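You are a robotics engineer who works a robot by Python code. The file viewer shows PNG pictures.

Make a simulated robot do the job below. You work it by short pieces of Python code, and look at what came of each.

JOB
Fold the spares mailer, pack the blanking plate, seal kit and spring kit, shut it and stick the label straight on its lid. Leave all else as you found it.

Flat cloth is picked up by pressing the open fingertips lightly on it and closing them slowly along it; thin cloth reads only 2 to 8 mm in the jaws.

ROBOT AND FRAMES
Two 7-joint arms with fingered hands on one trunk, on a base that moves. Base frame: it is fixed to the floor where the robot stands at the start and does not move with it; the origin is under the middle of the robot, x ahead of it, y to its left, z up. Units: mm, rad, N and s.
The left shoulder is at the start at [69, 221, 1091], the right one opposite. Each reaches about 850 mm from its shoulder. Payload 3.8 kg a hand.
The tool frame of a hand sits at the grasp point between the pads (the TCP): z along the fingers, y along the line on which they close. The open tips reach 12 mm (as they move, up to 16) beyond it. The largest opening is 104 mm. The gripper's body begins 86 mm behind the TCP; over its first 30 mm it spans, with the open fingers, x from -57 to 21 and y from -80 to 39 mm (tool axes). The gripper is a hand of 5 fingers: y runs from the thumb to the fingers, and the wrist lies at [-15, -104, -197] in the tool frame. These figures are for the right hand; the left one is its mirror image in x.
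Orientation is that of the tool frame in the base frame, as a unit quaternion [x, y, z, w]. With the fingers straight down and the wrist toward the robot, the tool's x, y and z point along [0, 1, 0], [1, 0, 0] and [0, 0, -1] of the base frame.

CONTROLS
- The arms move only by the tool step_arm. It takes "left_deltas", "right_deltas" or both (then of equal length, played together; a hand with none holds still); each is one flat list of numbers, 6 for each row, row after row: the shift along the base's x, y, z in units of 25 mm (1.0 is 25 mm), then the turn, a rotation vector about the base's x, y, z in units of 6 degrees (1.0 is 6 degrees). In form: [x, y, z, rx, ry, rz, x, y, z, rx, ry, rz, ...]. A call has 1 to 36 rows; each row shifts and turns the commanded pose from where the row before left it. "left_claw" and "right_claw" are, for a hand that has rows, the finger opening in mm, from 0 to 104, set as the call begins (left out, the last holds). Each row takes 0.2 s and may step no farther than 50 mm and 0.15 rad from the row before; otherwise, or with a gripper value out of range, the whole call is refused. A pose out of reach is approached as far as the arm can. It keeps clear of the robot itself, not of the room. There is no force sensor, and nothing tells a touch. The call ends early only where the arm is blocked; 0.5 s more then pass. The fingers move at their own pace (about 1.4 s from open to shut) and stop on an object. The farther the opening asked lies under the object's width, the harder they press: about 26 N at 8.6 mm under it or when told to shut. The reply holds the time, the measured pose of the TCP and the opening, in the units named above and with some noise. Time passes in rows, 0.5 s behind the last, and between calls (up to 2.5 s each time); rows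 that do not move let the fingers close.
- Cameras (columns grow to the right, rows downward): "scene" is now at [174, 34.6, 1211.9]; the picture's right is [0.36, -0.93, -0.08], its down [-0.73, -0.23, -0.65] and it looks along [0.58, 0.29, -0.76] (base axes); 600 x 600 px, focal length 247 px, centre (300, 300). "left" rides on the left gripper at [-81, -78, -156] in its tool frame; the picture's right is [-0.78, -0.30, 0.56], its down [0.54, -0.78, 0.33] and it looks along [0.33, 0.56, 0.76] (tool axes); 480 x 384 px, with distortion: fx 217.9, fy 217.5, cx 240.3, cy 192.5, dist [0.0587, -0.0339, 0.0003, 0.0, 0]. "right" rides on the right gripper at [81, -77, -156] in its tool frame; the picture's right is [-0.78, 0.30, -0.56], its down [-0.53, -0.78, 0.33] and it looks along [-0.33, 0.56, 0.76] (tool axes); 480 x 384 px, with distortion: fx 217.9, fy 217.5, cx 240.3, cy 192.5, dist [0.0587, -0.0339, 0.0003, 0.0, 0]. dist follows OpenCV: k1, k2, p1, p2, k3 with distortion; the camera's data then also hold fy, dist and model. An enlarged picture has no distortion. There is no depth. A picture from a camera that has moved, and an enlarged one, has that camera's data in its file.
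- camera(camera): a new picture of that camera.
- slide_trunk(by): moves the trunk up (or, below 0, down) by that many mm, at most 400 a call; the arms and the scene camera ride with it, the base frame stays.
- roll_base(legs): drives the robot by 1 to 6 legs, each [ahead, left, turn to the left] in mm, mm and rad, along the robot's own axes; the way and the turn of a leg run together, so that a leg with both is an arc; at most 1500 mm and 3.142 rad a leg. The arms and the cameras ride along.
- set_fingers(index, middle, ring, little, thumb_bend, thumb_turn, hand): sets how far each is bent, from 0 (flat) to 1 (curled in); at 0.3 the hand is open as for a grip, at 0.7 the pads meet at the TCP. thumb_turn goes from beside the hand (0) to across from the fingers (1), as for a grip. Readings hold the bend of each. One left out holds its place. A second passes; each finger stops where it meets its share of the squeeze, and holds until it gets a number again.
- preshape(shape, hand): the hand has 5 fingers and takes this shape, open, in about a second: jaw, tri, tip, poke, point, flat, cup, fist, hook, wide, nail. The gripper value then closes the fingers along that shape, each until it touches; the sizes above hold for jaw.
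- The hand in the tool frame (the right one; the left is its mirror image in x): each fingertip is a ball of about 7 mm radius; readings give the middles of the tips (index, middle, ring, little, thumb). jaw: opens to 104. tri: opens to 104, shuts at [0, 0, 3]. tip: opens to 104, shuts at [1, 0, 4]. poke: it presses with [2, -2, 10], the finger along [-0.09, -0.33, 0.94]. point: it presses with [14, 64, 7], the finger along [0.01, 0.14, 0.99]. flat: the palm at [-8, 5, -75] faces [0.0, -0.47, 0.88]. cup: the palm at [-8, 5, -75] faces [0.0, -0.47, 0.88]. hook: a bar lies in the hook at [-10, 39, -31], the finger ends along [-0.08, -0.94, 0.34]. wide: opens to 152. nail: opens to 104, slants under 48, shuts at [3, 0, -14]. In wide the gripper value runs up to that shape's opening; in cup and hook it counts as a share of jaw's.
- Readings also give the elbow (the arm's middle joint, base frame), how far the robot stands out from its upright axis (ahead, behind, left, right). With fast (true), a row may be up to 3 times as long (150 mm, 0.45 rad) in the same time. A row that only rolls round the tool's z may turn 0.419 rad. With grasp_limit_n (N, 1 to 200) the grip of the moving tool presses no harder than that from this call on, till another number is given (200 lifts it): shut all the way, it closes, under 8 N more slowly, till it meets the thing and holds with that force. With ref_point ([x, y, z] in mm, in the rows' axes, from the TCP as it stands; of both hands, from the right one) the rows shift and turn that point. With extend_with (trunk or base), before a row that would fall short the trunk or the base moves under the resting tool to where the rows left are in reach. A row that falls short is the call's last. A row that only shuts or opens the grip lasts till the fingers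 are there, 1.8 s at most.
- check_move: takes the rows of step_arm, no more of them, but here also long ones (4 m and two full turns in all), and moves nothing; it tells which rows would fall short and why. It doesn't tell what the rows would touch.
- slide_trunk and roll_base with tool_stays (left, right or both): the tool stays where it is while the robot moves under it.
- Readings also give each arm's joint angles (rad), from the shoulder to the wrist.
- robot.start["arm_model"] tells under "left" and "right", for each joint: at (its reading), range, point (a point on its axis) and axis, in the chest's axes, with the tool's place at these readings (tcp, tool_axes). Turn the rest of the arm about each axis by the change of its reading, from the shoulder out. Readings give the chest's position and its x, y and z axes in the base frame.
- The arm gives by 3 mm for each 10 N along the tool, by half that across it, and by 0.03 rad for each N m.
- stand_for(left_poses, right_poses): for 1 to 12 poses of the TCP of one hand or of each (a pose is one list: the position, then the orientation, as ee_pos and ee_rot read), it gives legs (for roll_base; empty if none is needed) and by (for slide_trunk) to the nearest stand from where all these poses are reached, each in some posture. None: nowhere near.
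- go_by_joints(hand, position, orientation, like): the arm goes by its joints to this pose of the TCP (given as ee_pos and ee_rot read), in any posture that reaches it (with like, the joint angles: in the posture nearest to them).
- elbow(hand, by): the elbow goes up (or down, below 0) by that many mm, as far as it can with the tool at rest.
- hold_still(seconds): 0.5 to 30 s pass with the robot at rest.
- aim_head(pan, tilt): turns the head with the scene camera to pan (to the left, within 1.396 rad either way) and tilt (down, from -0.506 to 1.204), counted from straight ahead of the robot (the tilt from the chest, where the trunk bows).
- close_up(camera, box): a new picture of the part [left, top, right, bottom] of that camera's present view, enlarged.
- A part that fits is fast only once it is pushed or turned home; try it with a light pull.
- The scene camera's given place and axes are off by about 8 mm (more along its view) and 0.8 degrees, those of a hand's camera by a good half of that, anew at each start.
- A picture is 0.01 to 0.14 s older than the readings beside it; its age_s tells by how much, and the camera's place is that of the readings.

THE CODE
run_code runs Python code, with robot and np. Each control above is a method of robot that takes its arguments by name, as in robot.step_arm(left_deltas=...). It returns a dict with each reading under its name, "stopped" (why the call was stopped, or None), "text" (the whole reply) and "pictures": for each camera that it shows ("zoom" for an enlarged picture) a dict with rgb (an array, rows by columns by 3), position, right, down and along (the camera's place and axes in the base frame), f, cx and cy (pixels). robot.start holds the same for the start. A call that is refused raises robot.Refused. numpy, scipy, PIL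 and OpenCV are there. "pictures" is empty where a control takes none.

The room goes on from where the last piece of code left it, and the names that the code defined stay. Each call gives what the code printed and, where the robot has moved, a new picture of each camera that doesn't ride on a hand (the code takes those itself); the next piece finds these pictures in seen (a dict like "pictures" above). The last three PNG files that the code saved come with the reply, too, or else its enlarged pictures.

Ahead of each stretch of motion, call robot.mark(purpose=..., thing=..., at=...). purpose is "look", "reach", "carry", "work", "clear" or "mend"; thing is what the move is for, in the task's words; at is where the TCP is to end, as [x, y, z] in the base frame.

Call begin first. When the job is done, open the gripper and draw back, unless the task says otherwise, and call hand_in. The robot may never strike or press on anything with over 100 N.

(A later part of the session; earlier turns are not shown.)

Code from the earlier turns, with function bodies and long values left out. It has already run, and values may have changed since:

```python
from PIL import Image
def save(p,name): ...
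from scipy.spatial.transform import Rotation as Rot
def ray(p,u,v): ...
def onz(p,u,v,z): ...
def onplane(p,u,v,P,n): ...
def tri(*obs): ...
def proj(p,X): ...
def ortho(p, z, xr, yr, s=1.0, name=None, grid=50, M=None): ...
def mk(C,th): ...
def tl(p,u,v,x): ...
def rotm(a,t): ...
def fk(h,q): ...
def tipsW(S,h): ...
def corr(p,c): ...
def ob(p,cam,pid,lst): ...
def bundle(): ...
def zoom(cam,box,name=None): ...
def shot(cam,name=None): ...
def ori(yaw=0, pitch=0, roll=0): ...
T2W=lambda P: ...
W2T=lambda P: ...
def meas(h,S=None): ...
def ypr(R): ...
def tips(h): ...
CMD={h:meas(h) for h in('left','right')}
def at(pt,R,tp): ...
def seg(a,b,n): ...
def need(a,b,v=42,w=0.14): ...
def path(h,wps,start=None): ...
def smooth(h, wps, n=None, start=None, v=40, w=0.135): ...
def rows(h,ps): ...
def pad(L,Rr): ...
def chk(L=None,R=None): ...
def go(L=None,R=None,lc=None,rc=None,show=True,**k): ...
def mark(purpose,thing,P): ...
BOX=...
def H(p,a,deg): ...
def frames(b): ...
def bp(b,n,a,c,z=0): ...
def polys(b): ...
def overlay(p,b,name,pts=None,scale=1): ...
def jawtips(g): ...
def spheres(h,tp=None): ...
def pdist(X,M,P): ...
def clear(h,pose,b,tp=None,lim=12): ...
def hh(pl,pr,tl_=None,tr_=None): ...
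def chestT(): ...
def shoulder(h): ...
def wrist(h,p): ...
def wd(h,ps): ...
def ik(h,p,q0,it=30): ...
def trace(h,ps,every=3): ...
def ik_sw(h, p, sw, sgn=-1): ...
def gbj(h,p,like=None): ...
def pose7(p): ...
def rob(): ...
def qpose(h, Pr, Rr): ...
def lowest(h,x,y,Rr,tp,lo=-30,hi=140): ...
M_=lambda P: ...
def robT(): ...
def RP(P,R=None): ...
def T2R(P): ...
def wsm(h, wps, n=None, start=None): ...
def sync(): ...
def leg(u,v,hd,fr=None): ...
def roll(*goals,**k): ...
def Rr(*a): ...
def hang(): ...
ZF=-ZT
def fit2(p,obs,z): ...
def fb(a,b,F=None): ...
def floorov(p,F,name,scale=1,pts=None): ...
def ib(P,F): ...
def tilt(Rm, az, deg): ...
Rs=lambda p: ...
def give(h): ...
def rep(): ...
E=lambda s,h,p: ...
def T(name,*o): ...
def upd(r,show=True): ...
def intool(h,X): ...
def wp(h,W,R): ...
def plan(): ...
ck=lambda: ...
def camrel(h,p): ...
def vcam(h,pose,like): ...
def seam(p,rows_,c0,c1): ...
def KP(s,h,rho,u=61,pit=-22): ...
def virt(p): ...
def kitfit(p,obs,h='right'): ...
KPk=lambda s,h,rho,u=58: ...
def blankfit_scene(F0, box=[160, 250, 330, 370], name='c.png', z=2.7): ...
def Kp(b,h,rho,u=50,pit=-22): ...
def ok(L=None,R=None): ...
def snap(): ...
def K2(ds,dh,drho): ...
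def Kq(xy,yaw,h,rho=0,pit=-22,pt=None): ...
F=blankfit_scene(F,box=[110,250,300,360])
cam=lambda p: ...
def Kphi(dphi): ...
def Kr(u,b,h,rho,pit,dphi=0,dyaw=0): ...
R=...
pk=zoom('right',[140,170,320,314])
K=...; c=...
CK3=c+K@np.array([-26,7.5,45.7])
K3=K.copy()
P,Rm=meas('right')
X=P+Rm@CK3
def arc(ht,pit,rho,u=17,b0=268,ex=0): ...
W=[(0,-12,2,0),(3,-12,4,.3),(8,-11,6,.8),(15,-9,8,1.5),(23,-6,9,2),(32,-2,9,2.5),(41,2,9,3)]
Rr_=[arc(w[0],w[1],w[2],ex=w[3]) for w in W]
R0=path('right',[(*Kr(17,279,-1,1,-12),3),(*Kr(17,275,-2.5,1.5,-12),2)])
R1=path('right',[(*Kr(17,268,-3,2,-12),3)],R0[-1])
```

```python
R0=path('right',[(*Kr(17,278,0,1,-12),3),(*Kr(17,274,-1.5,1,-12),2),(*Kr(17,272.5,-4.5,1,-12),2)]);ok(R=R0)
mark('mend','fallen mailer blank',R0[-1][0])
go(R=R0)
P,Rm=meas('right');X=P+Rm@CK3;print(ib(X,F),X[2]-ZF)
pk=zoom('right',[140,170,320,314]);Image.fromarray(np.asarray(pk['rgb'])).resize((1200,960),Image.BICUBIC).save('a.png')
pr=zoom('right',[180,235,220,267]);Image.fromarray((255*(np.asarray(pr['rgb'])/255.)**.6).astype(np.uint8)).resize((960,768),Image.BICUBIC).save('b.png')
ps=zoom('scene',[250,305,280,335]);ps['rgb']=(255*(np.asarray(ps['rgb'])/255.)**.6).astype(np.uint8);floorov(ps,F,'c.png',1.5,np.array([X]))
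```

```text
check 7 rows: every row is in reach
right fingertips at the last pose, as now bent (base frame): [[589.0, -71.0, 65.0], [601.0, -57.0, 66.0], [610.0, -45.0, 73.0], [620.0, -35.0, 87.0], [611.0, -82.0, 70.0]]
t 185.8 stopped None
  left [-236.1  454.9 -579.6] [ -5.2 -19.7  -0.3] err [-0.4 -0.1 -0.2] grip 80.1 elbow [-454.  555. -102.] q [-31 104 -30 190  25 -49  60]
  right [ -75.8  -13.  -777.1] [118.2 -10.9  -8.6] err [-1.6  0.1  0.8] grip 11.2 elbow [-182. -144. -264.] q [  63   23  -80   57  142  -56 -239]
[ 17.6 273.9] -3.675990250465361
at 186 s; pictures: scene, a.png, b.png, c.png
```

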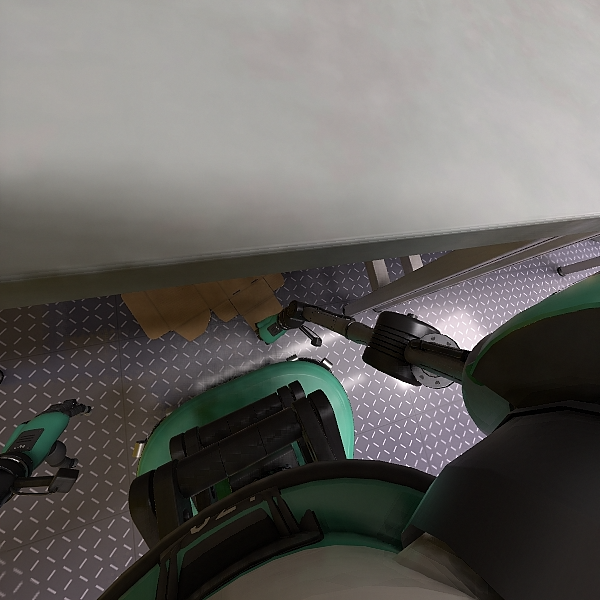

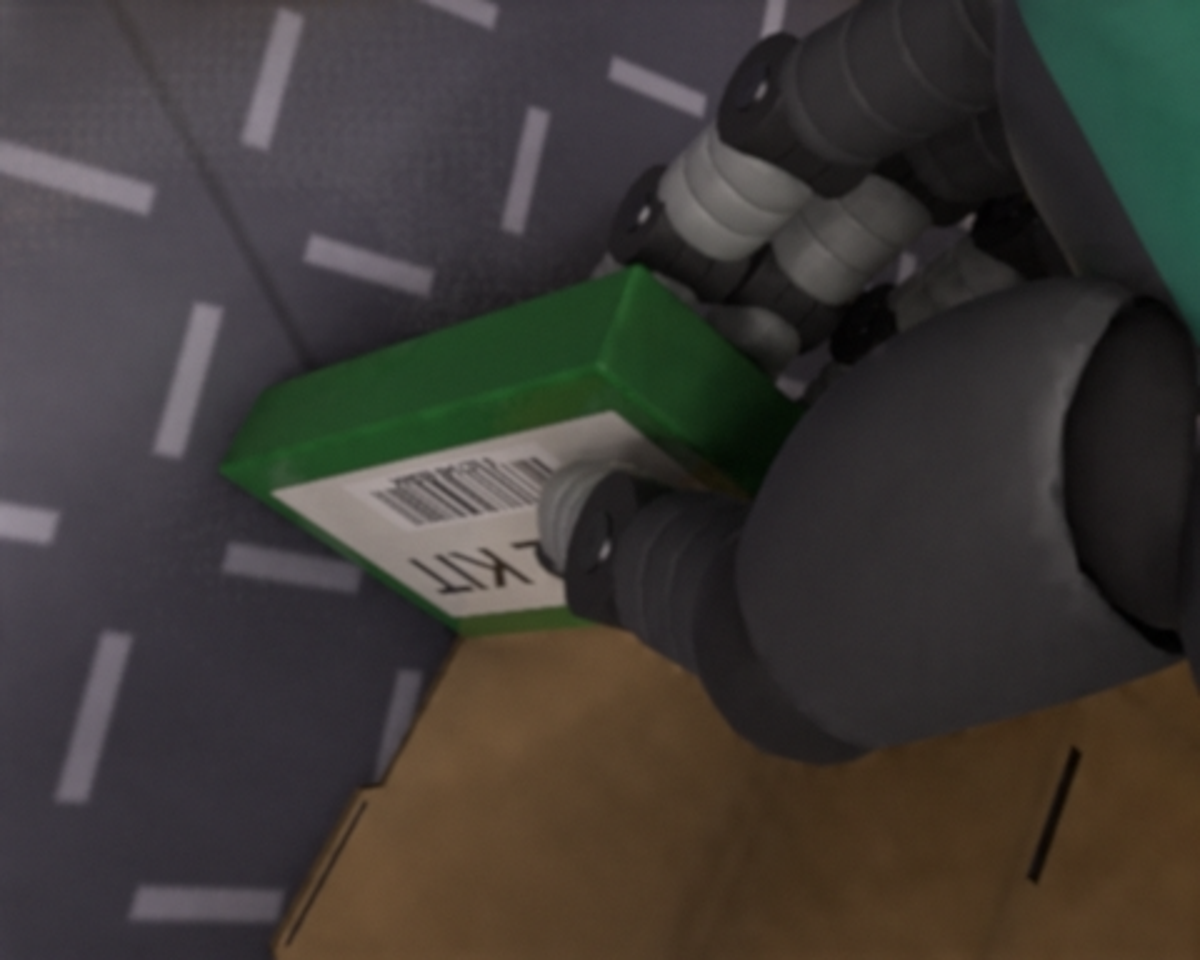

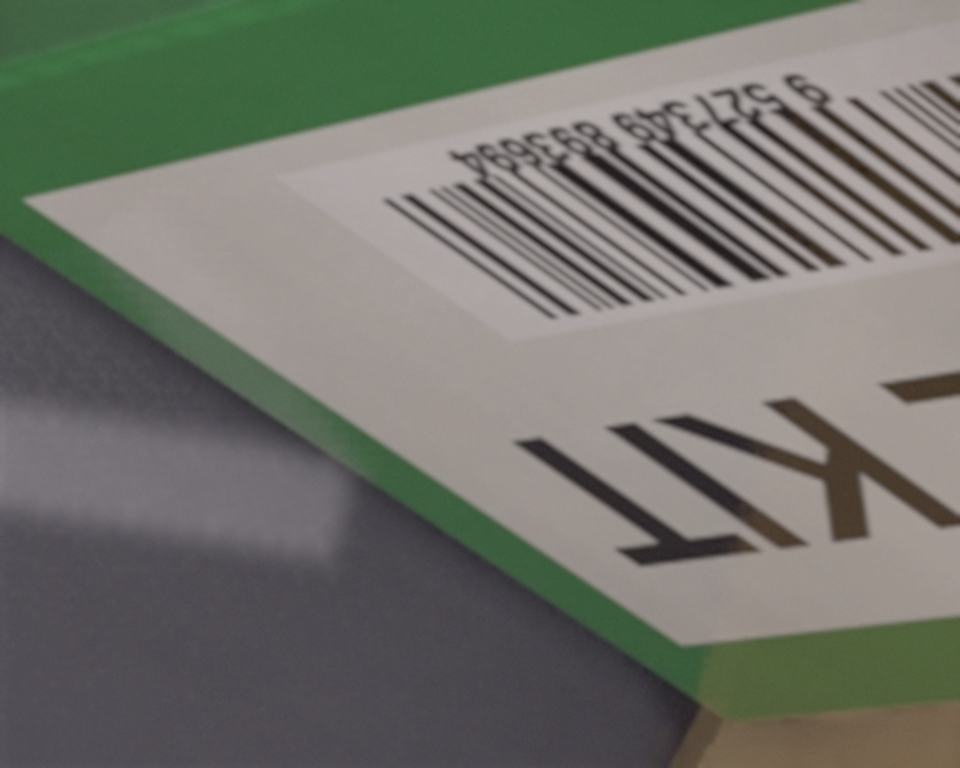

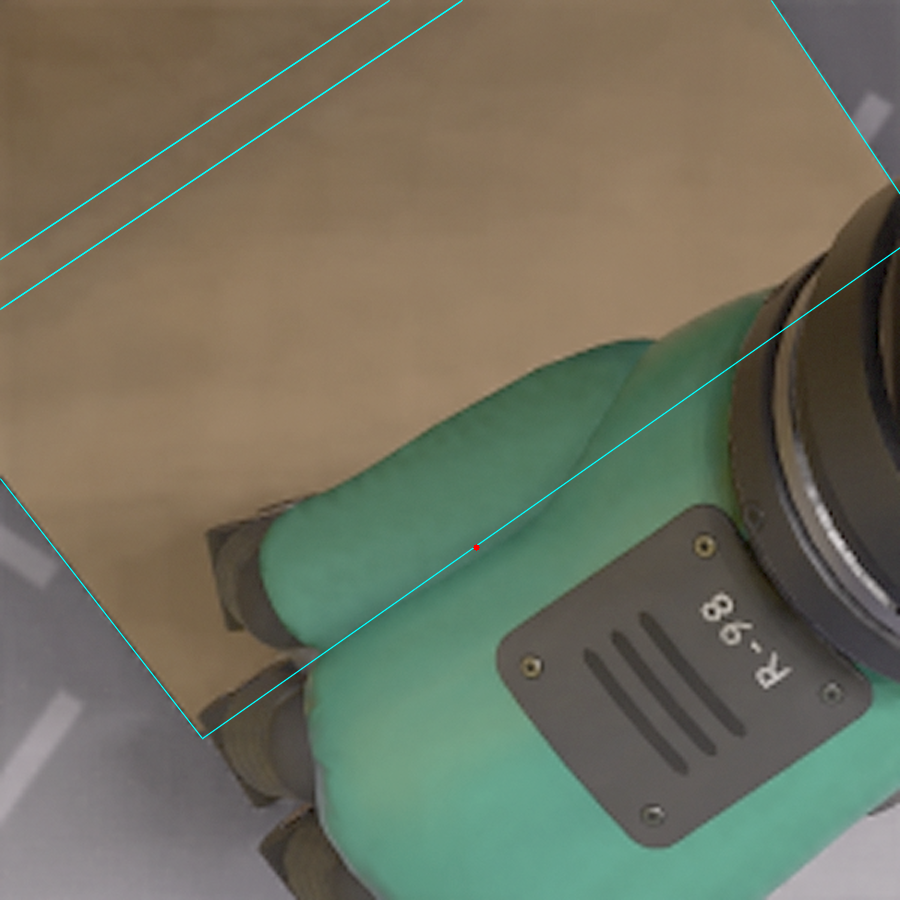

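```python
W=[(0,-12,2.5,0),(3,-12,4.5,.3),(8,-11,7,.8),(15,-9,8.5,1.5),(23,-6,9,2),(32,-2,9.5,2.5),(41,2,9.5,3)]
R=path('right',[(*Kr(17,270,-4.2,2,-12),2)])+[arc(w[0]+1,w[1],w[2],b0=270,ex=w[3]) for w in W];ok(R=R)
mark('mend','fallen mailer blank',R[-1][0])
go(R=R)
pr=zoom('right',[120,170,360,362]);floorov(pr,F,'a.png',2)
ps=zoom('scene',[200,250,300,350]);floorov(ps,F,'b.png',1.5)
pk=zoom('right',[140,170,320,314]);Image.fromarray(np.asarray(pk['rgb'])).resize((1200,960),Image.BICUBIC).save('c.png')
```

```text
check 9 rows: every row is in reach
right fingertips at the last pose, as now bent (base frame): [[606.0, -79.0, 104.0], [618.0, -67.0, 109.0], [629.0, -56.0, 118.0], [638.0, -50.0, 134.0], [628.0, -91.0, 105.0]]
t 188.1 stopped None
  left [-235.7  455.  -579.5] [ -5.  -19.7  -0.2] err [ 0.   0.  -0.1] grip 80.1 elbow [-453.  559. -104.] q [-31 104 -30 190  25 -49  60]
  right [ -59.5  -29.4 -741. ] [118.8   2.5 -18.3] err [ 0.8 -2.  -0.7] grip 9.6 elbow [-193. -178. -260.] q [  55   33  -57   65  172  -82 -284]
at 188 s; pictures: scene, a.png, b.png, c.png
```

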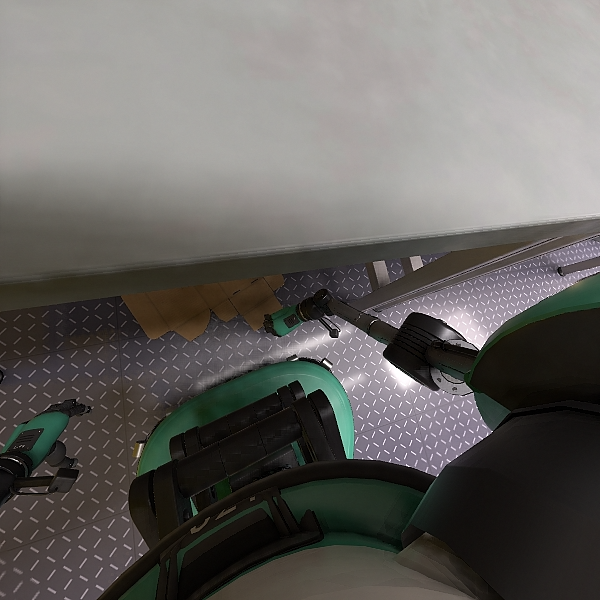

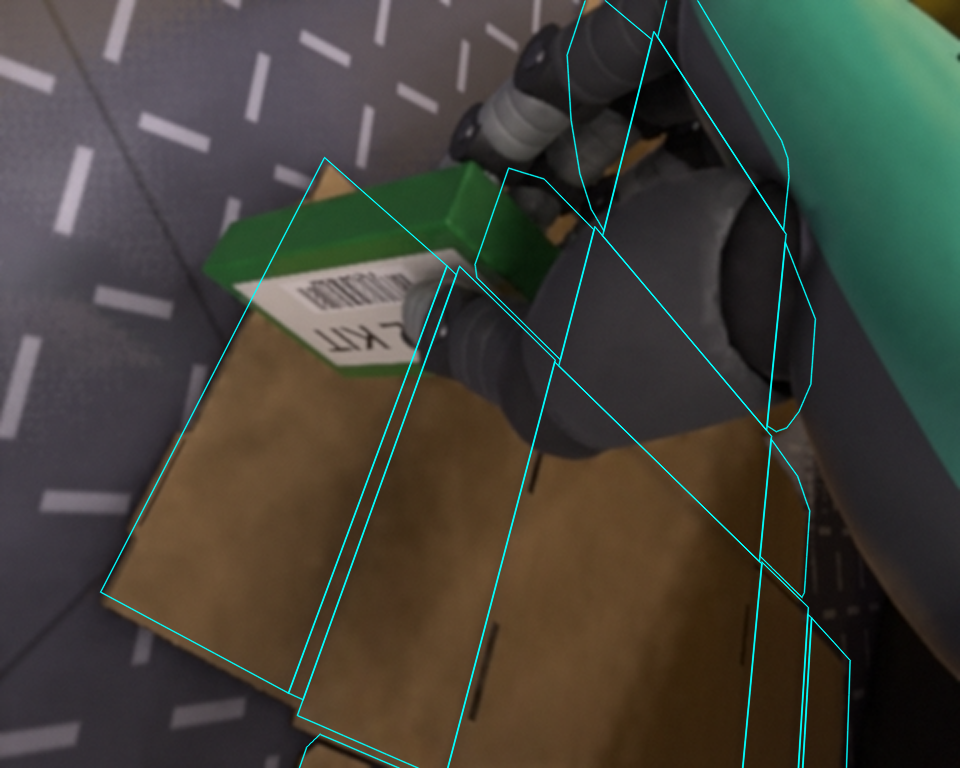

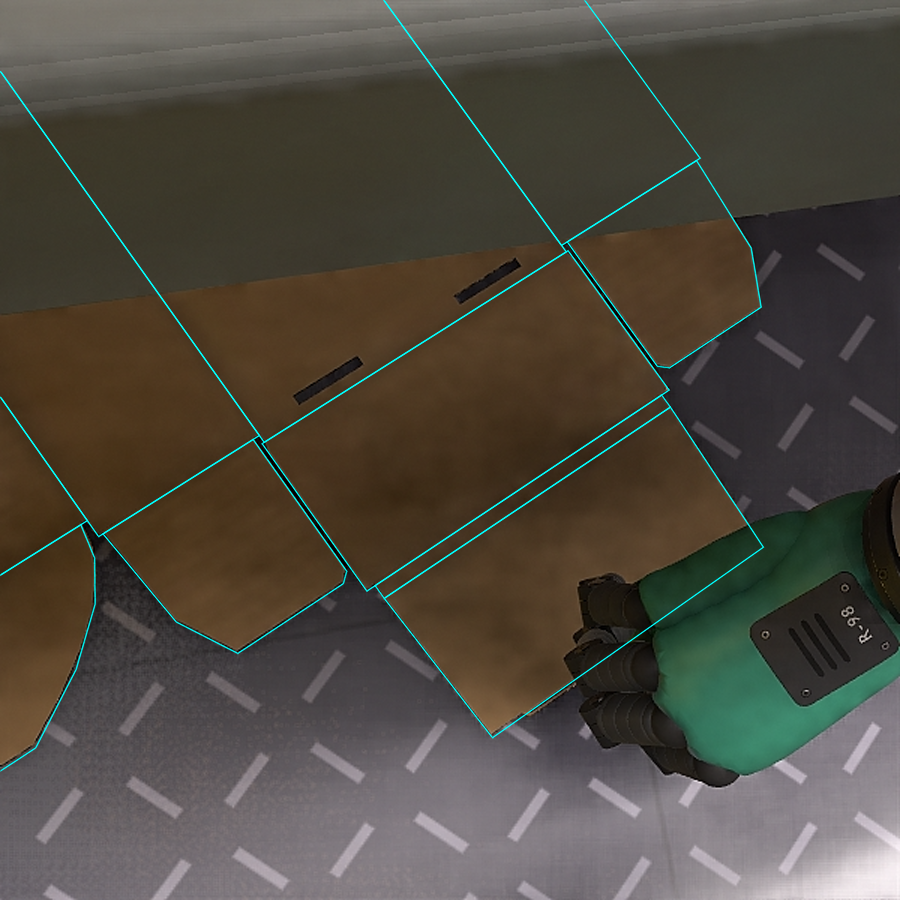

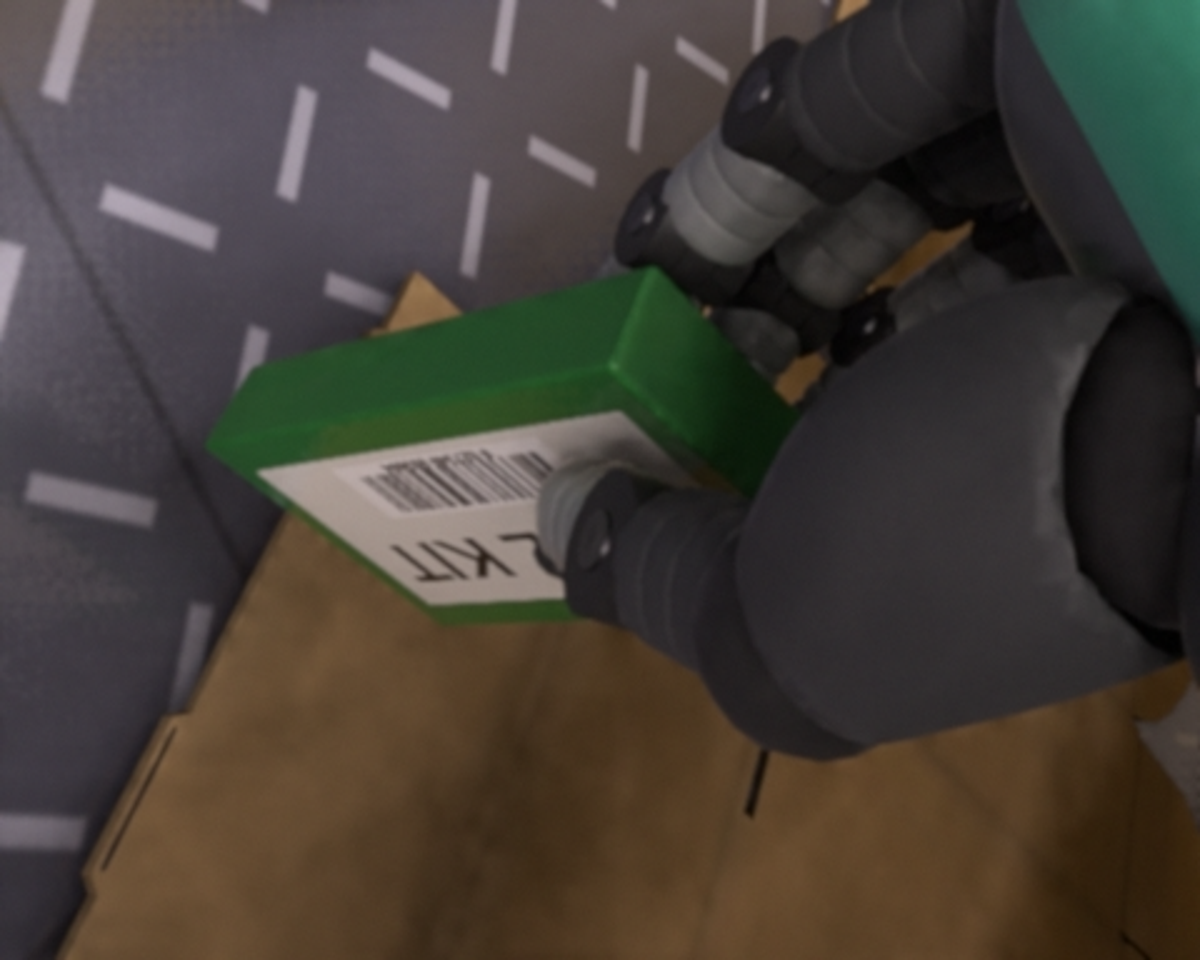

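```python
F=blankfit_scene(F,box=[110,250,300,360])
c,K,Tk=kitfit(pk,[((1,-1,1),206/2.5,447/2.5),((1,-1,-1),612/2.5,365/2.5),((1,1,-1),655/2.5,266/2.5),((1,1,1),252/2.5,368/2.5),((-1,-1,1),442/2.5,626/2.5)])
K3=K.copy();CB=c+K@np.array([26,-7.5,45.7]);print(CB)
def Ki(u,b,h,rho,pit,dyaw=0):
    Rk_=tilt(ori(F[2]-180+dyaw,pit),F[2]-90,rho);return at([*fb(u,b,F),ZF+h],Rk_@K3.T,CB)
adv=lambda h:80-np.sqrt(80**2-min(h,79)**2)
WW=[(0,2,3),(3,-2,6),(7,-10,7.5),(11,-18,9.5),(16,-25,13),(23,-28,19),(31,-28,25),(40,-28,29)]
PP=[Ki(12,270-adv(h),h-2,r,p) for h,p,r in WW]+[Ki(12,240,45,30,-26),Ki(12,215,50,28,-24),Ki(12,190,55,25,-22)]
Wr=np.array([wrist('right',p) for p in PP]);print(Wr.round())
best=[]
for hd in (0,10,20,30):
  for v in range(120,340,10):
    t=np.radians(hd);Rz=np.array([[np.cos(t),-np.sin(t)],[np.sin(t),np.cos(t)]])
    u=min(-135-(254*np.cos(t)+110*np.sin(t)),-195-(153*np.cos(t)+221*np.sin(t)))
    o=np.array([u,v]);S=np.r_[o+Rz@[153,-221],21];w=np.linalg.norm(Wr-S,axis=1);wr=(Wr[:,:2]-o)@Rz
    best.append((w.max().round(),hd,round(u),v,np.linalg.norm(wr-[110,-190],axis=1).min().round(),wr[0].round(),wr[7].round()))
for b in sorted(best,key=lambda b:b[0])[:14]: print(b)
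```

```text
blank [214.8  92.7 114.9] 41 0.31 far corner [492.8 144.7]
kit [-2.8 -2.3 31.1] [ 2.5 12.2  5.1] T 15.1 [ 0.6  1.   0.  -0.2  0.1 -0.8  1.4  1.3 -2.  -2.  -1.5  0.1  0.1]
[32.9 -8.9 69.9]
[[ -96.   88. -588.]
 [-101.   65. -579.]
 [ -92.   26. -565.]
 [ -84.  -14. -557.]
 [ -84.  -53. -556.]
 [-102.  -78. -558.]
 [-125.  -88. -561.]
 [-137.  -94. -561.]
 [-128.  -79. -556.]
 [-102.  -55. -546.]
 [ -71.  -30. -534.]]
(np.float64(617.0), 20, -414, 220, np.float64(146.0), array([ 254., -233.]), array([ 153., -390.]))
(np.float64(617.0), 20, -414, 230, np.float64(147.0), array([ 251., -242.]), array([ 150., -399.]))
(np.float64(617.0), 20, -414, 240, np.float64(149.0), array([ 247., -252.]), array([ 146., -408.]))
(np.float64(617.0), 20, -414, 250, np.float64(152.0), array([ 244., -261.]), array([ 143., -418.]))
(np.float64(617.0), 30, -438, 180, np.float64(147.0), array([ 250., -251.]), array([ 124., -388.]))
(np.float64(617.0), 30, -438, 190, np.float64(148.0), array([ 245., -260.]), array([ 119., -396.]))
(np.float64(617.0), 30, -438, 200, np.float64(149.0), array([ 240., -268.]), array([ 114., -405.]))
(np.float64(617.0), 30, -438, 210, np.float64(151.0), array([ 235., -277.]), array([ 109., -414.]))
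(np.float64(618.0), 20, -414, 200, np.float64(145.0), array([ 261., -214.]), array([ 160., -371.]))
(np.float64(618.0), 20, -414, 210, np.float64(145.0), array([ 258., -224.]), array([ 157., -380.]))
(np.float64(618.0), 20, -414, 260, np.float64(154.0), array([ 241., -271.]), array([ 140., -427.]))
(np.float64(618.0), 30, -438, 160, np.float64(148.0), array([ 260., -234.]), array([ 134., -370.]))
(np.float64(618.0), 30, -438, 170, np.float64(147.0), array([ 255., -242.]), array([ 129., -379.]))
(np.float64(618.0), 30, -438, 220, np.float64(154.0), array([ 230., -286.]), array([ 104., -422.]))
at 188 s; pictures: c.png
```

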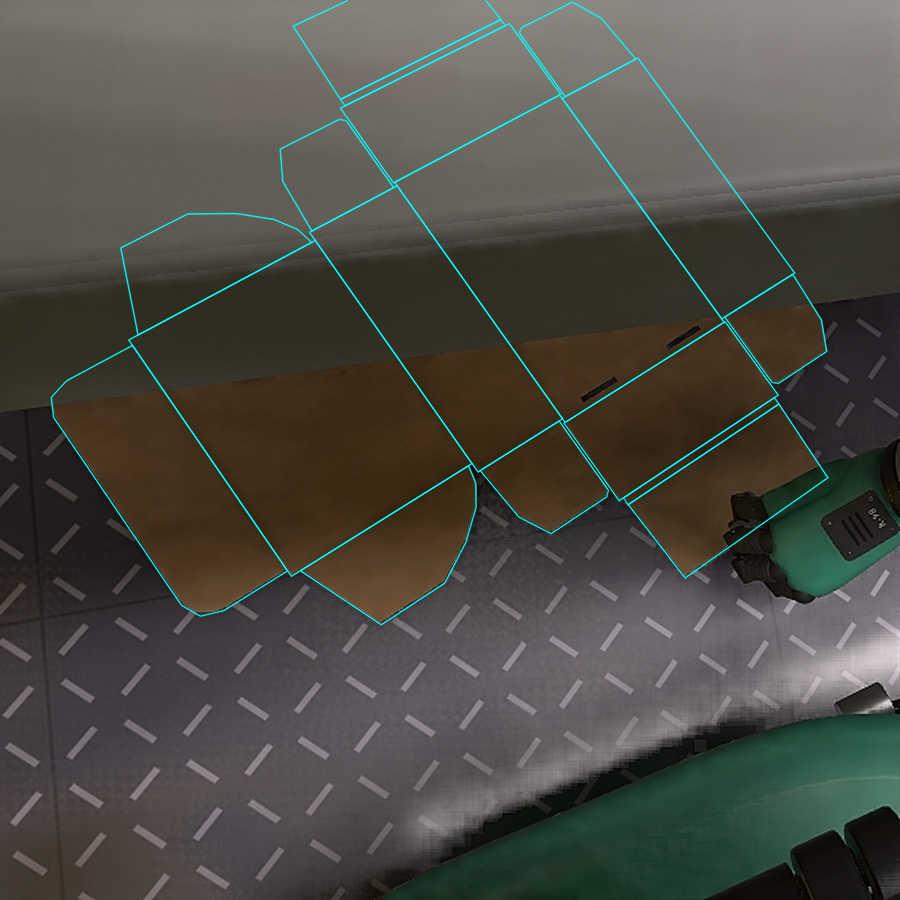

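```python
def hyp(p,st):
    o,a=robT();t=a-np.radians(st[2]);Rz=rotm([0,0,1],t);return (np.r_[o[:2],0]+Rz@(p[0]-[st[0],st[1],0]),Rz@p[1])
def chk_raw(R):
    r=robot.check_move(right_deltas=rows('right',R));return r['text'].split('\n')[0][:330]
W0=wrist('right',CMD['right']);print(W0,T2R(W0))
Wm=np.array([-60,-90,-500.])
spin=[wp('right',Wm,ori(y,-35)) for y in (110,80,50,20,-10,-40,-65)]
print(chk_raw(spin))
WW=[(0,-3,3),(4,-7,6),(8,-14,7.5),(12,-20,9.5),(17,-25,13),(24,-28,19),(32,-28,25),(41,-28,29)]
PP=[Ki(12,278,30,3,-8),Ki(12,278,5,3,-4)]+[Ki(12,270-adv(h),h-1,r,p,4) for h,p,r in WW]+[Ki(12,240,45,30,-26),Ki(12,215,50,28,-24),Ki(12,190,55,25,-22)]
for st in [(-404,230,10),(-420,220,20),(-425,240,20),(-440,200,30),(-450,200,30),(-430,270,15)]:
    H=[hyp(p,st) for p in PP];print(st,wd('right',H),T2R(wrist('right',H[2])).round());print('  ',chk_raw(spin+H))
```

```text
[ -46.3 -149.2 -553.2] [ 329.9 -297.3  296.3]
every row is in reach
(-404, 230, 10) [577. 605. 613. 604. 597. 595. 597. 600. 601. 600. 596. 586. 578.] [ 279. -218.  271.]
   every row is in reach
(-420, 220, 20) [574. 602. 610. 601. 596. 595. 598. 602. 604. 604. 599. 588. 578.] [ 255. -259.  271.]
   every row is in reach
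(-425, 240, 20) [577. 604. 611. 603. 599. 600. 604. 608. 610. 610. 605. 593. 583.] [ 253. -280.  271.]
   every row is in reach
(-440, 200, 30) [575. 602. 609. 602. 597. 598. 602. 607. 609. 609. 604. 592. 581.] [ 233. -292.  271.]
   every row is in reach
(-450, 200, 30) [577. 604. 611. 604. 599. 600. 604. 609. 611. 610. 605. 594. 583.] [ 242. -297.  271.]
   every row is in reach
(-430, 270, 15) [582. 608. 616. 608. 605. 606. 611. 615. 617. 616. 611. 600. 590.] [ 273. -287.  271.]
   every row is in reach
at 188 s; pictures: scene
```

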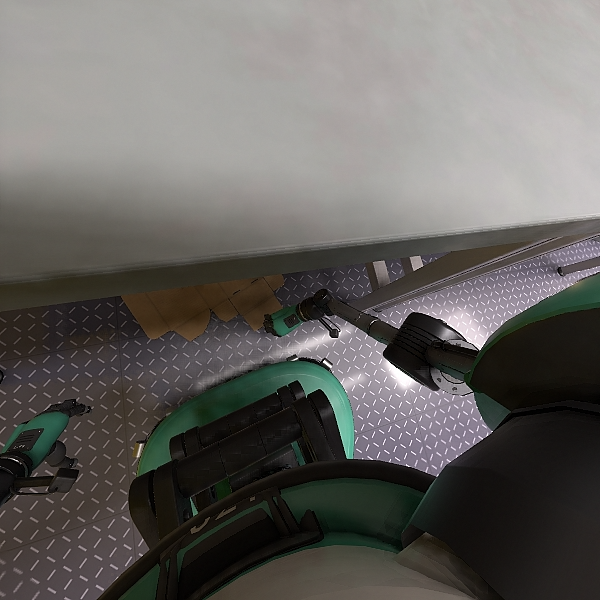

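```python
p=shot('scene');print(W2T(p['position']),shoulder('right'))
for uv in [(599,272),(560,294),(520,314),(480,345),(468,375)]:
    print(uv,[W2T(onz(p,*uv,z))[:2].round() for z in (800,850,900)])
for uv in [(380,461),(300,485),(200,535)]:
    print(uv,[T2R(W2T(onz(p,*uv,z)))[:2].round() for z in (750,800,850,900)])
S=T2W(shoulder('right'))
for uv in [(599,272),(560,294),(520,314),(480,345),(468,375)]:
    o,d=ray(p,*uv);d=d/np.linalg.norm(d);t=(S-o)@d;print(np.linalg.norm(o+t*d-S).round(),W2T(o+t*d).round())
```

```text
[-148.5   96.9   87. ] [-236.6 -106.    21.3]
(599, 272) [array([-140., -198.]), array([-143.,  -90.]), array([-146.,   18.])]
(560, 294) [array([-151., -144.]), array([-150.,  -56.]), array([-149.,   32.])]
(520, 314) [array([-159.,  -98.]), array([-155.,  -27.]), array([-151.,   45.])]
(480, 345) [array([-172.,  -54.]), array([-164.,    1.]), array([-155.,   56.])]
(468, 375) [array([-188.,  -38.]), array([-174.,   12.]), array([-159.,   61.])]
(380, 461) [array([ 167., -103.]), array([196., -85.]), array([224., -67.]), array([253., -50.])]
(300, 485) [array([181., -44.]), array([206., -42.]), array([231., -40.]), array([256., -38.])]
(200, 535) [array([186.,  21.]), array([210.,   6.]), array([233., -10.]), array([257., -25.])]
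97.0 [-143.  -93.   -1.]
96.0 [-150.  -86.  -16.]
101.0 [-157.  -73.  -32.]
109.0 [-172.  -53.  -48.]
109.0 [-189.  -43.  -55.]
at 188 s; pictures: none, as the robot has not moved
```

```python
def mk(u0=12,p0=-3):
    WW=[(0,p0,3),(4,-7,6),(8,-14,7.5),(12,-20,9.5),(17,-25,13),(24,-28,19),(32,-28,25),(41,-28,29)]
    return [Ki(u0,278,30,3,-8),Ki(u0,278,5,3,-4)]+[Ki(u0,270-adv(h),h-1,r,p,4) for h,p,r in WW]+[Ki(u0,240,45,30,-26),Ki(u0,215,50,28,-24),Ki(u0,190,55,25,-22)]
for st,u0 in [((-415,240,10),16),((-415,265,10),16),((-415,265,10),45),((-415,285,10),45),((-445,230,20),16)]:
    H=[hyp(p,st) for p in mk(u0)];print(st,u0,wd('right',H),T2R(wrist('right',H[2])).round());print('  ',chk_raw(spin+H))
```

```text
(-415, 240, 10) 16 [579. 607. 615. 605. 599. 598. 600. 603. 604. 603. 599. 589. 581.] [ 287. -226.  271.]
   every row is in reach
(-415, 265, 10) 16 [580. 607. 615. 606. 601. 602. 605. 608. 610. 609. 604. 594. 585.] [ 282. -251.  271.]
   every row is in reach
(-415, 265, 10) 45 [576. 604. 612. 603. 596. 595. 597. 600. 601. 601. 596. 586. 578.] [ 275. -223.  271.]
   every row is in reach
(-415, 285, 10) 45 [577. 604. 612. 603. 598. 598. 601. 604. 606. 606. 601. 590. 581.] [ 271. -242.  271.]
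   every row is in reach
(-445, 230, 20) 16 [580. 607. 614. 606. 601. 602. 605. 608. 610. 609. 604. 594. 585.] [ 275. -273.  271.]
   every row is in reach
at 188 s; pictures: scene
```

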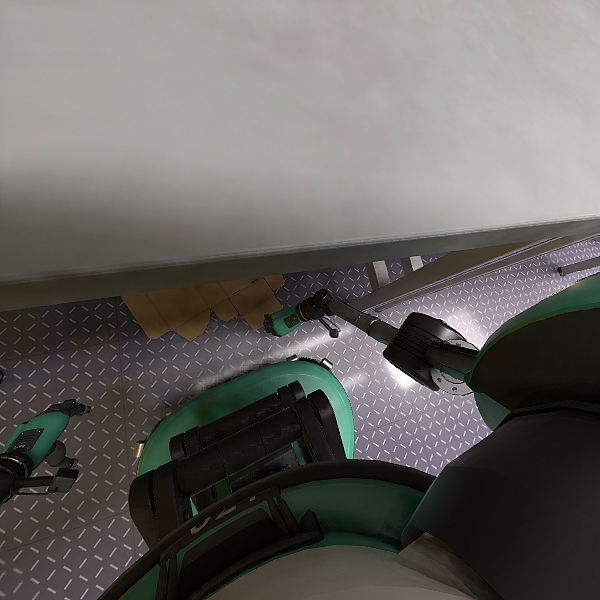

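```python
Wm=np.array([-52,-105,-500.]);print(T2R(Wm))
R=wsm('right',[wp('right',Wm,ori(85,-27))]+[wp('right',Wm,ori(y,p)) for y,p in ((50,-33),(15,-33),(-20,-30),(-60,-18))])
kc=np.array([[T2R(p[0]+p[1]@(c+K3@np.array([a*26,b*7.5,45.7]))) for a in(-1,1) for b in(-1,1)] for p in R]);print(len(R),kc[...,0].min(),kc[...,2].min(),wd('right',R).max())
trace('right',R,4);ok(R=R)
mark('mend','fallen mailer blank',Ki(16,278,30,3,-8)[0])
go(R=R)
roll((-418,245,10.4))
```

```text
[ 332.4 -252.8  349.5]
26 251.32576007819472 35.652229808400186 594.0
0 [  51.   38.  -64.   80.  165.  -70. -256.] err0.000 elbow [-205. -194. -257.] wd [594.]
4 [  48.   53.  -83.  112.   91.  -54. -127.] err0.000 elbow [-209. -232. -242.] wd [557.]
8 [ 40.  47. -66. 115.  50. -69. -62.] err0.000 elbow [-229. -222. -248.] wd [553.]
12 [ 33.  37. -46. 115.  33. -75. -16.] err0.000 elbow [-250. -203. -255.] wd [553.]
16 [ 28.  25. -27. 115.  19. -77.  26.] err0.000 elbow [-268. -177. -262.] wd [553.]
20 [ 26.  11.  -6. 115.  -0. -76.  69.] err0.000 elbow [-280. -146. -266.] wd [553.]
24 [ 27.  -3.  15. 115. -35. -74. 119.] err0.000 elbow [-286. -109. -268.] wd [553.]
25 [ 27.  -7.  20. 115. -44. -75. 132.] err0.000 elbow [-286. -100. -268.] wd [553.]
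check 26 rows: every row is in reach
right fingertips at the last pose, as now bent (base frame): [[702.0, -169.0, 121.0], [691.0, -182.0, 122.0], [680.0, -195.0, 126.0], [672.0, -208.0, 138.0], [681.0, -158.0, 130.0]]
t 193.8 stopped None
  left [-235.8  455.  -579.5] [ -5.  -19.7  -0.2] err [-0.1  0.  -0.1] grip 80.1 elbow [-453.  559. -104.] q [-31 104 -30 190  25 -49  60]
  right [ -18.8 -131.6 -720.2] [-59.9 -17.8  -0.2] err [ 1.  -0.9 -0.3] grip 9.9 elbow [-270. -167. -263.] q [ 28  21 -20 115 -25 -83 164]
t 195.8 stopped None
  left [-229.4  615.2 -579.7] [ -5.  -19.7  -0.2] err [0. 0. 0.] grip 80.1 elbow [-447.  720. -104.] q [-31 104 -30 190  25 -49  60]
  right [ -12.7   28.8 -720.3] [-59.7 -18.   -0.2] err [0. 0. 0.] grip 9.1 elbow [-262.   -3. -263.] q [ 28  21 -20 115 -25 -83 164]
robot [-417.6  247.7] 10.3 [405.0, 334.0, 547.0, 357.0]
at 196 s; pictures: scene
```

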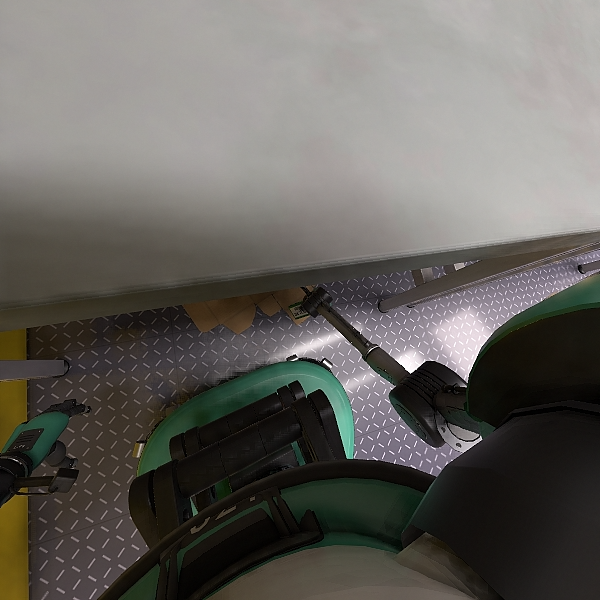

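```python
ps=zoom('scene',[175,265,335,345]);floorov(ps,F,'b.png',1.5)
pr=shot('right');floorov(pr,F,'a.png',2)
pk=zoom('right',[140,170,320,314]);floorov(pk,F,'c.png',2.5)
```

```text
Traceback (most recent call last):
  File "code129", line 1, in <module>
    ps=zoom('scene',[175,265,335,345]);floorov(ps,F,'b.png',1.5)
                                       ~~~~~~~^^^^^^^^^^^^^^^^^^
  File "code34", line 4, in floorov
    for n,P in polys(b).items():
               ~~~~~^^^
  File "code17", line 105, in polys
    f=frames(b);return {n:(np.c_[np.array(P),np.zeros(len(P)),np.ones(len(P))]@f[n].T)[:,:3] for n,P in POLY.items()}
  File "code17", line 88, in frames
    M=H([0,0,0],[0,0,1],b['yaw']);M[:3,3]=[b['u'],b['v'],1.2];M=M@H([76,0,0],[0,1,0],b['tilt'])
TypeError: 'list' object is not callable
at 196 s; pictures: 557_zoom.png
```

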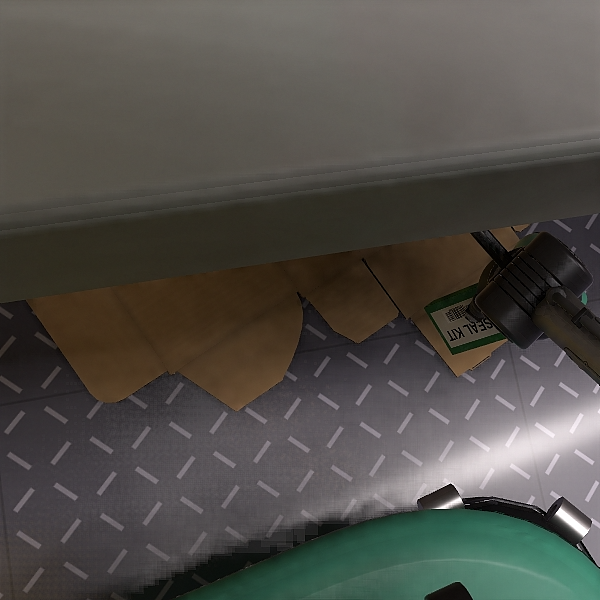

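```python
def H(p,ax,deg):
    M=np.eye(4);Rm_=Rot.from_rotvec(np.array(ax,float)/np.linalg.norm(ax)*np.radians(deg)).as_matrix();M[:3,:3]=Rm_;M[:3,3]=np.array(p,float)-Rm_@np.array(p,float);return M
print(bp(dict(BOX,F=90),'F',-151,0),bp(dict(BOX,B=90),'B',151,0),bp(dict(BOX,oL=90),'oL',0,194))
ps=zoom('scene',[175,265,335,345]);floorov(ps,F,'b.png',1.5)
pr=shot('right');floorov(pr,F,'a.png',2)
pk=zoom('right',[140,170,320,314]);floorov(pk,F,'c.png',2.5)
```

```text
[-76.    0.   76.2] [76.   0.  76.2] [  0.  119.   76.2]
at 196 s; pictures: b.png, a.png, c.png
```

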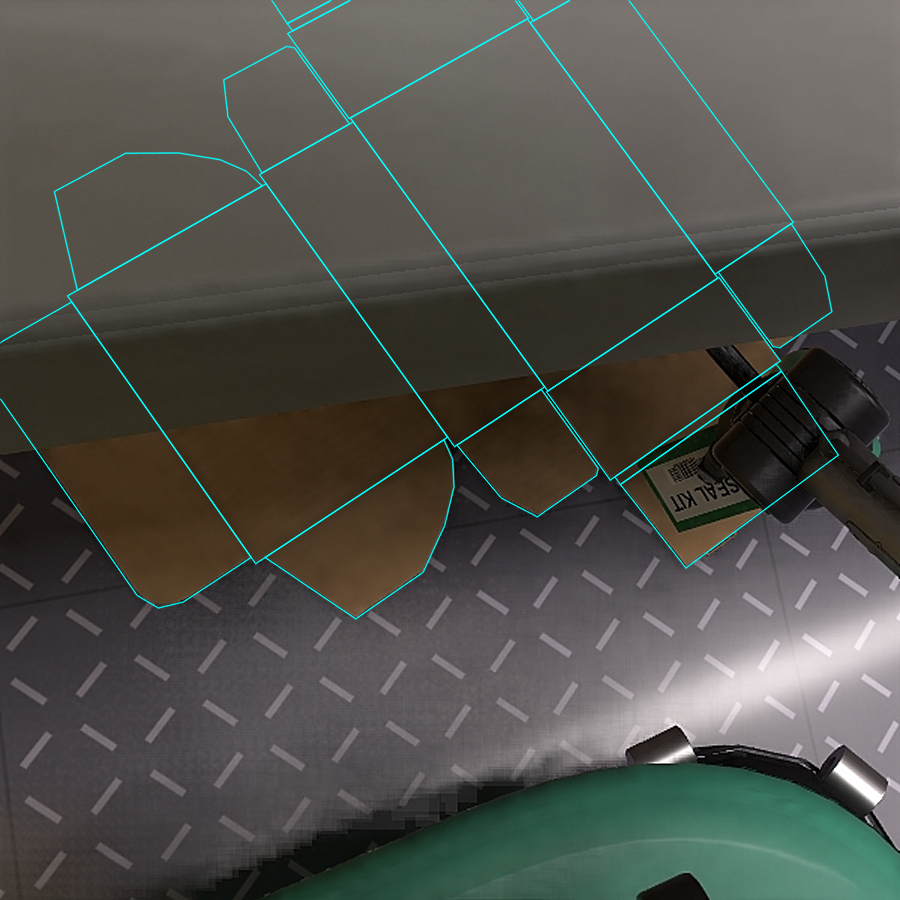

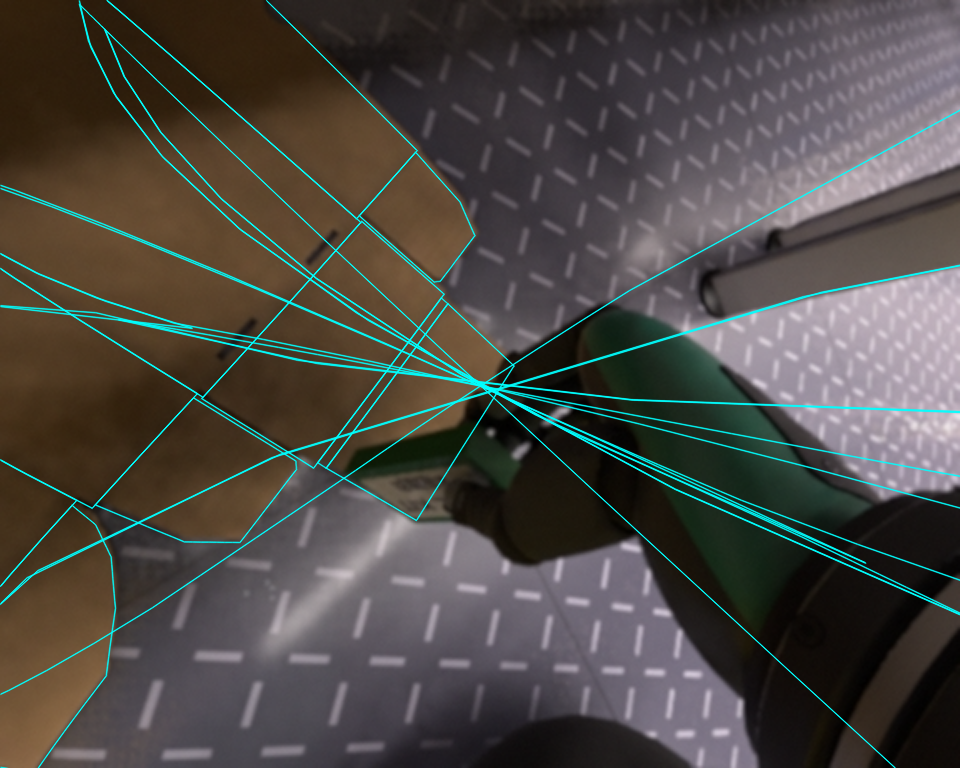

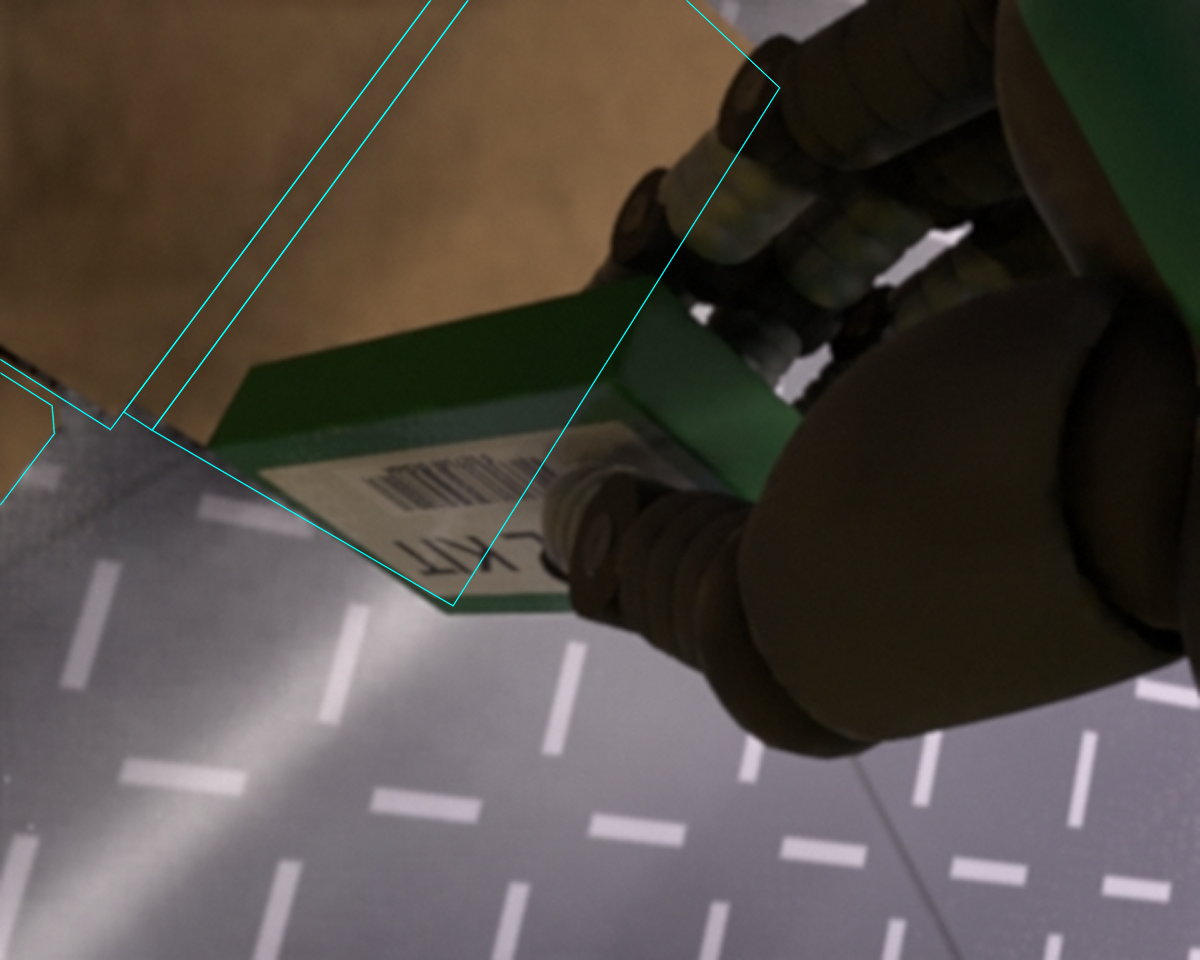

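```python
CA=c+K3@np.array([26,7.5,45.7])
p_=Ki(16,276,-2,1,-2,-4);print([ (ib(p_[0]+p_[1]@x,F),(p_[0]+p_[1]@x)[2]-ZF) for x in (CB,CA)])
R=smooth('right',[Ki(16,276,30,3,-8,-4),Ki(16,279,8,1,-3,-4)],7);R+=path('right',[(*Ki(16,278,0,1,-2,-4),2),(*Ki(16,277,-3,1,-2,-4),2)],R[-1]);print(wd('right',R));ok(R=R)
mark('mend','fallen mailer blank',R[-1][0])
go(R=R)
P,Rm=meas('right');X=P+Rm@CB;print(ib(X,F),X[2]-ZF)
def br(p,g=.6):
    q=dict(p);q['rgb']=(255*(np.asarray(p['rgb'])/255.)**g).astype(np.uint8);return q
pk=zoom('right',[140,170,320,314]);Image.fromarray(br(pk)['rgb']).resize((1200,960),Image.BICUBIC).save('a.png')
pr=zoom('right',[155,215,195,247]);Image.fromarray(br(pr)['rgb']).resize((960,768),Image.BICUBIC).save('b.png')
q=proj(shot('scene'),T2W(X))[0];ps=zoom('scene',[q[0]-15,q[1]-15,q[0]+15,q[1]+15]);floorov(br(ps),F,'c.png',1.5,np.array([X]))
```

```text
[(array([ 16., 276.]), np.float64(-2.0)), (array([  1., 277.]), np.float64(-2.5416628707976088))]
[554. 557. 562. 570. 580. 592. 609. 613. 618. 619. 621.]
check 11 rows: every row is in reach
right fingertips at the last pose, as now bent (base frame): [[634.0, -82.0, 67.0], [621.0, -94.0, 70.0], [609.0, -105.0, 77.0], [599.0, -112.0, 92.0], [611.0, -68.0, 69.0]]
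t 198.4 stopped None
  left [-229.5  615.  -579.8] [ -5.  -19.7  -0.2] err [-0.2 -0.2 -0.1] grip 80.1 elbow [-447.  720. -104.] q [-31 104 -30 191  25 -49  60]
  right [ -53.1  -24.8 -776.7] [-63.9   0.2 -10.9] err [3.  1.  0.9] grip 9.8 elbow [-186.   47. -270.] q [ 58   9 -37  41 -76 -82 223]
[ 15.4 273.6] -2.0919603986428683
at 198 s; pictures: scene, a.png, b.png, c.png
```

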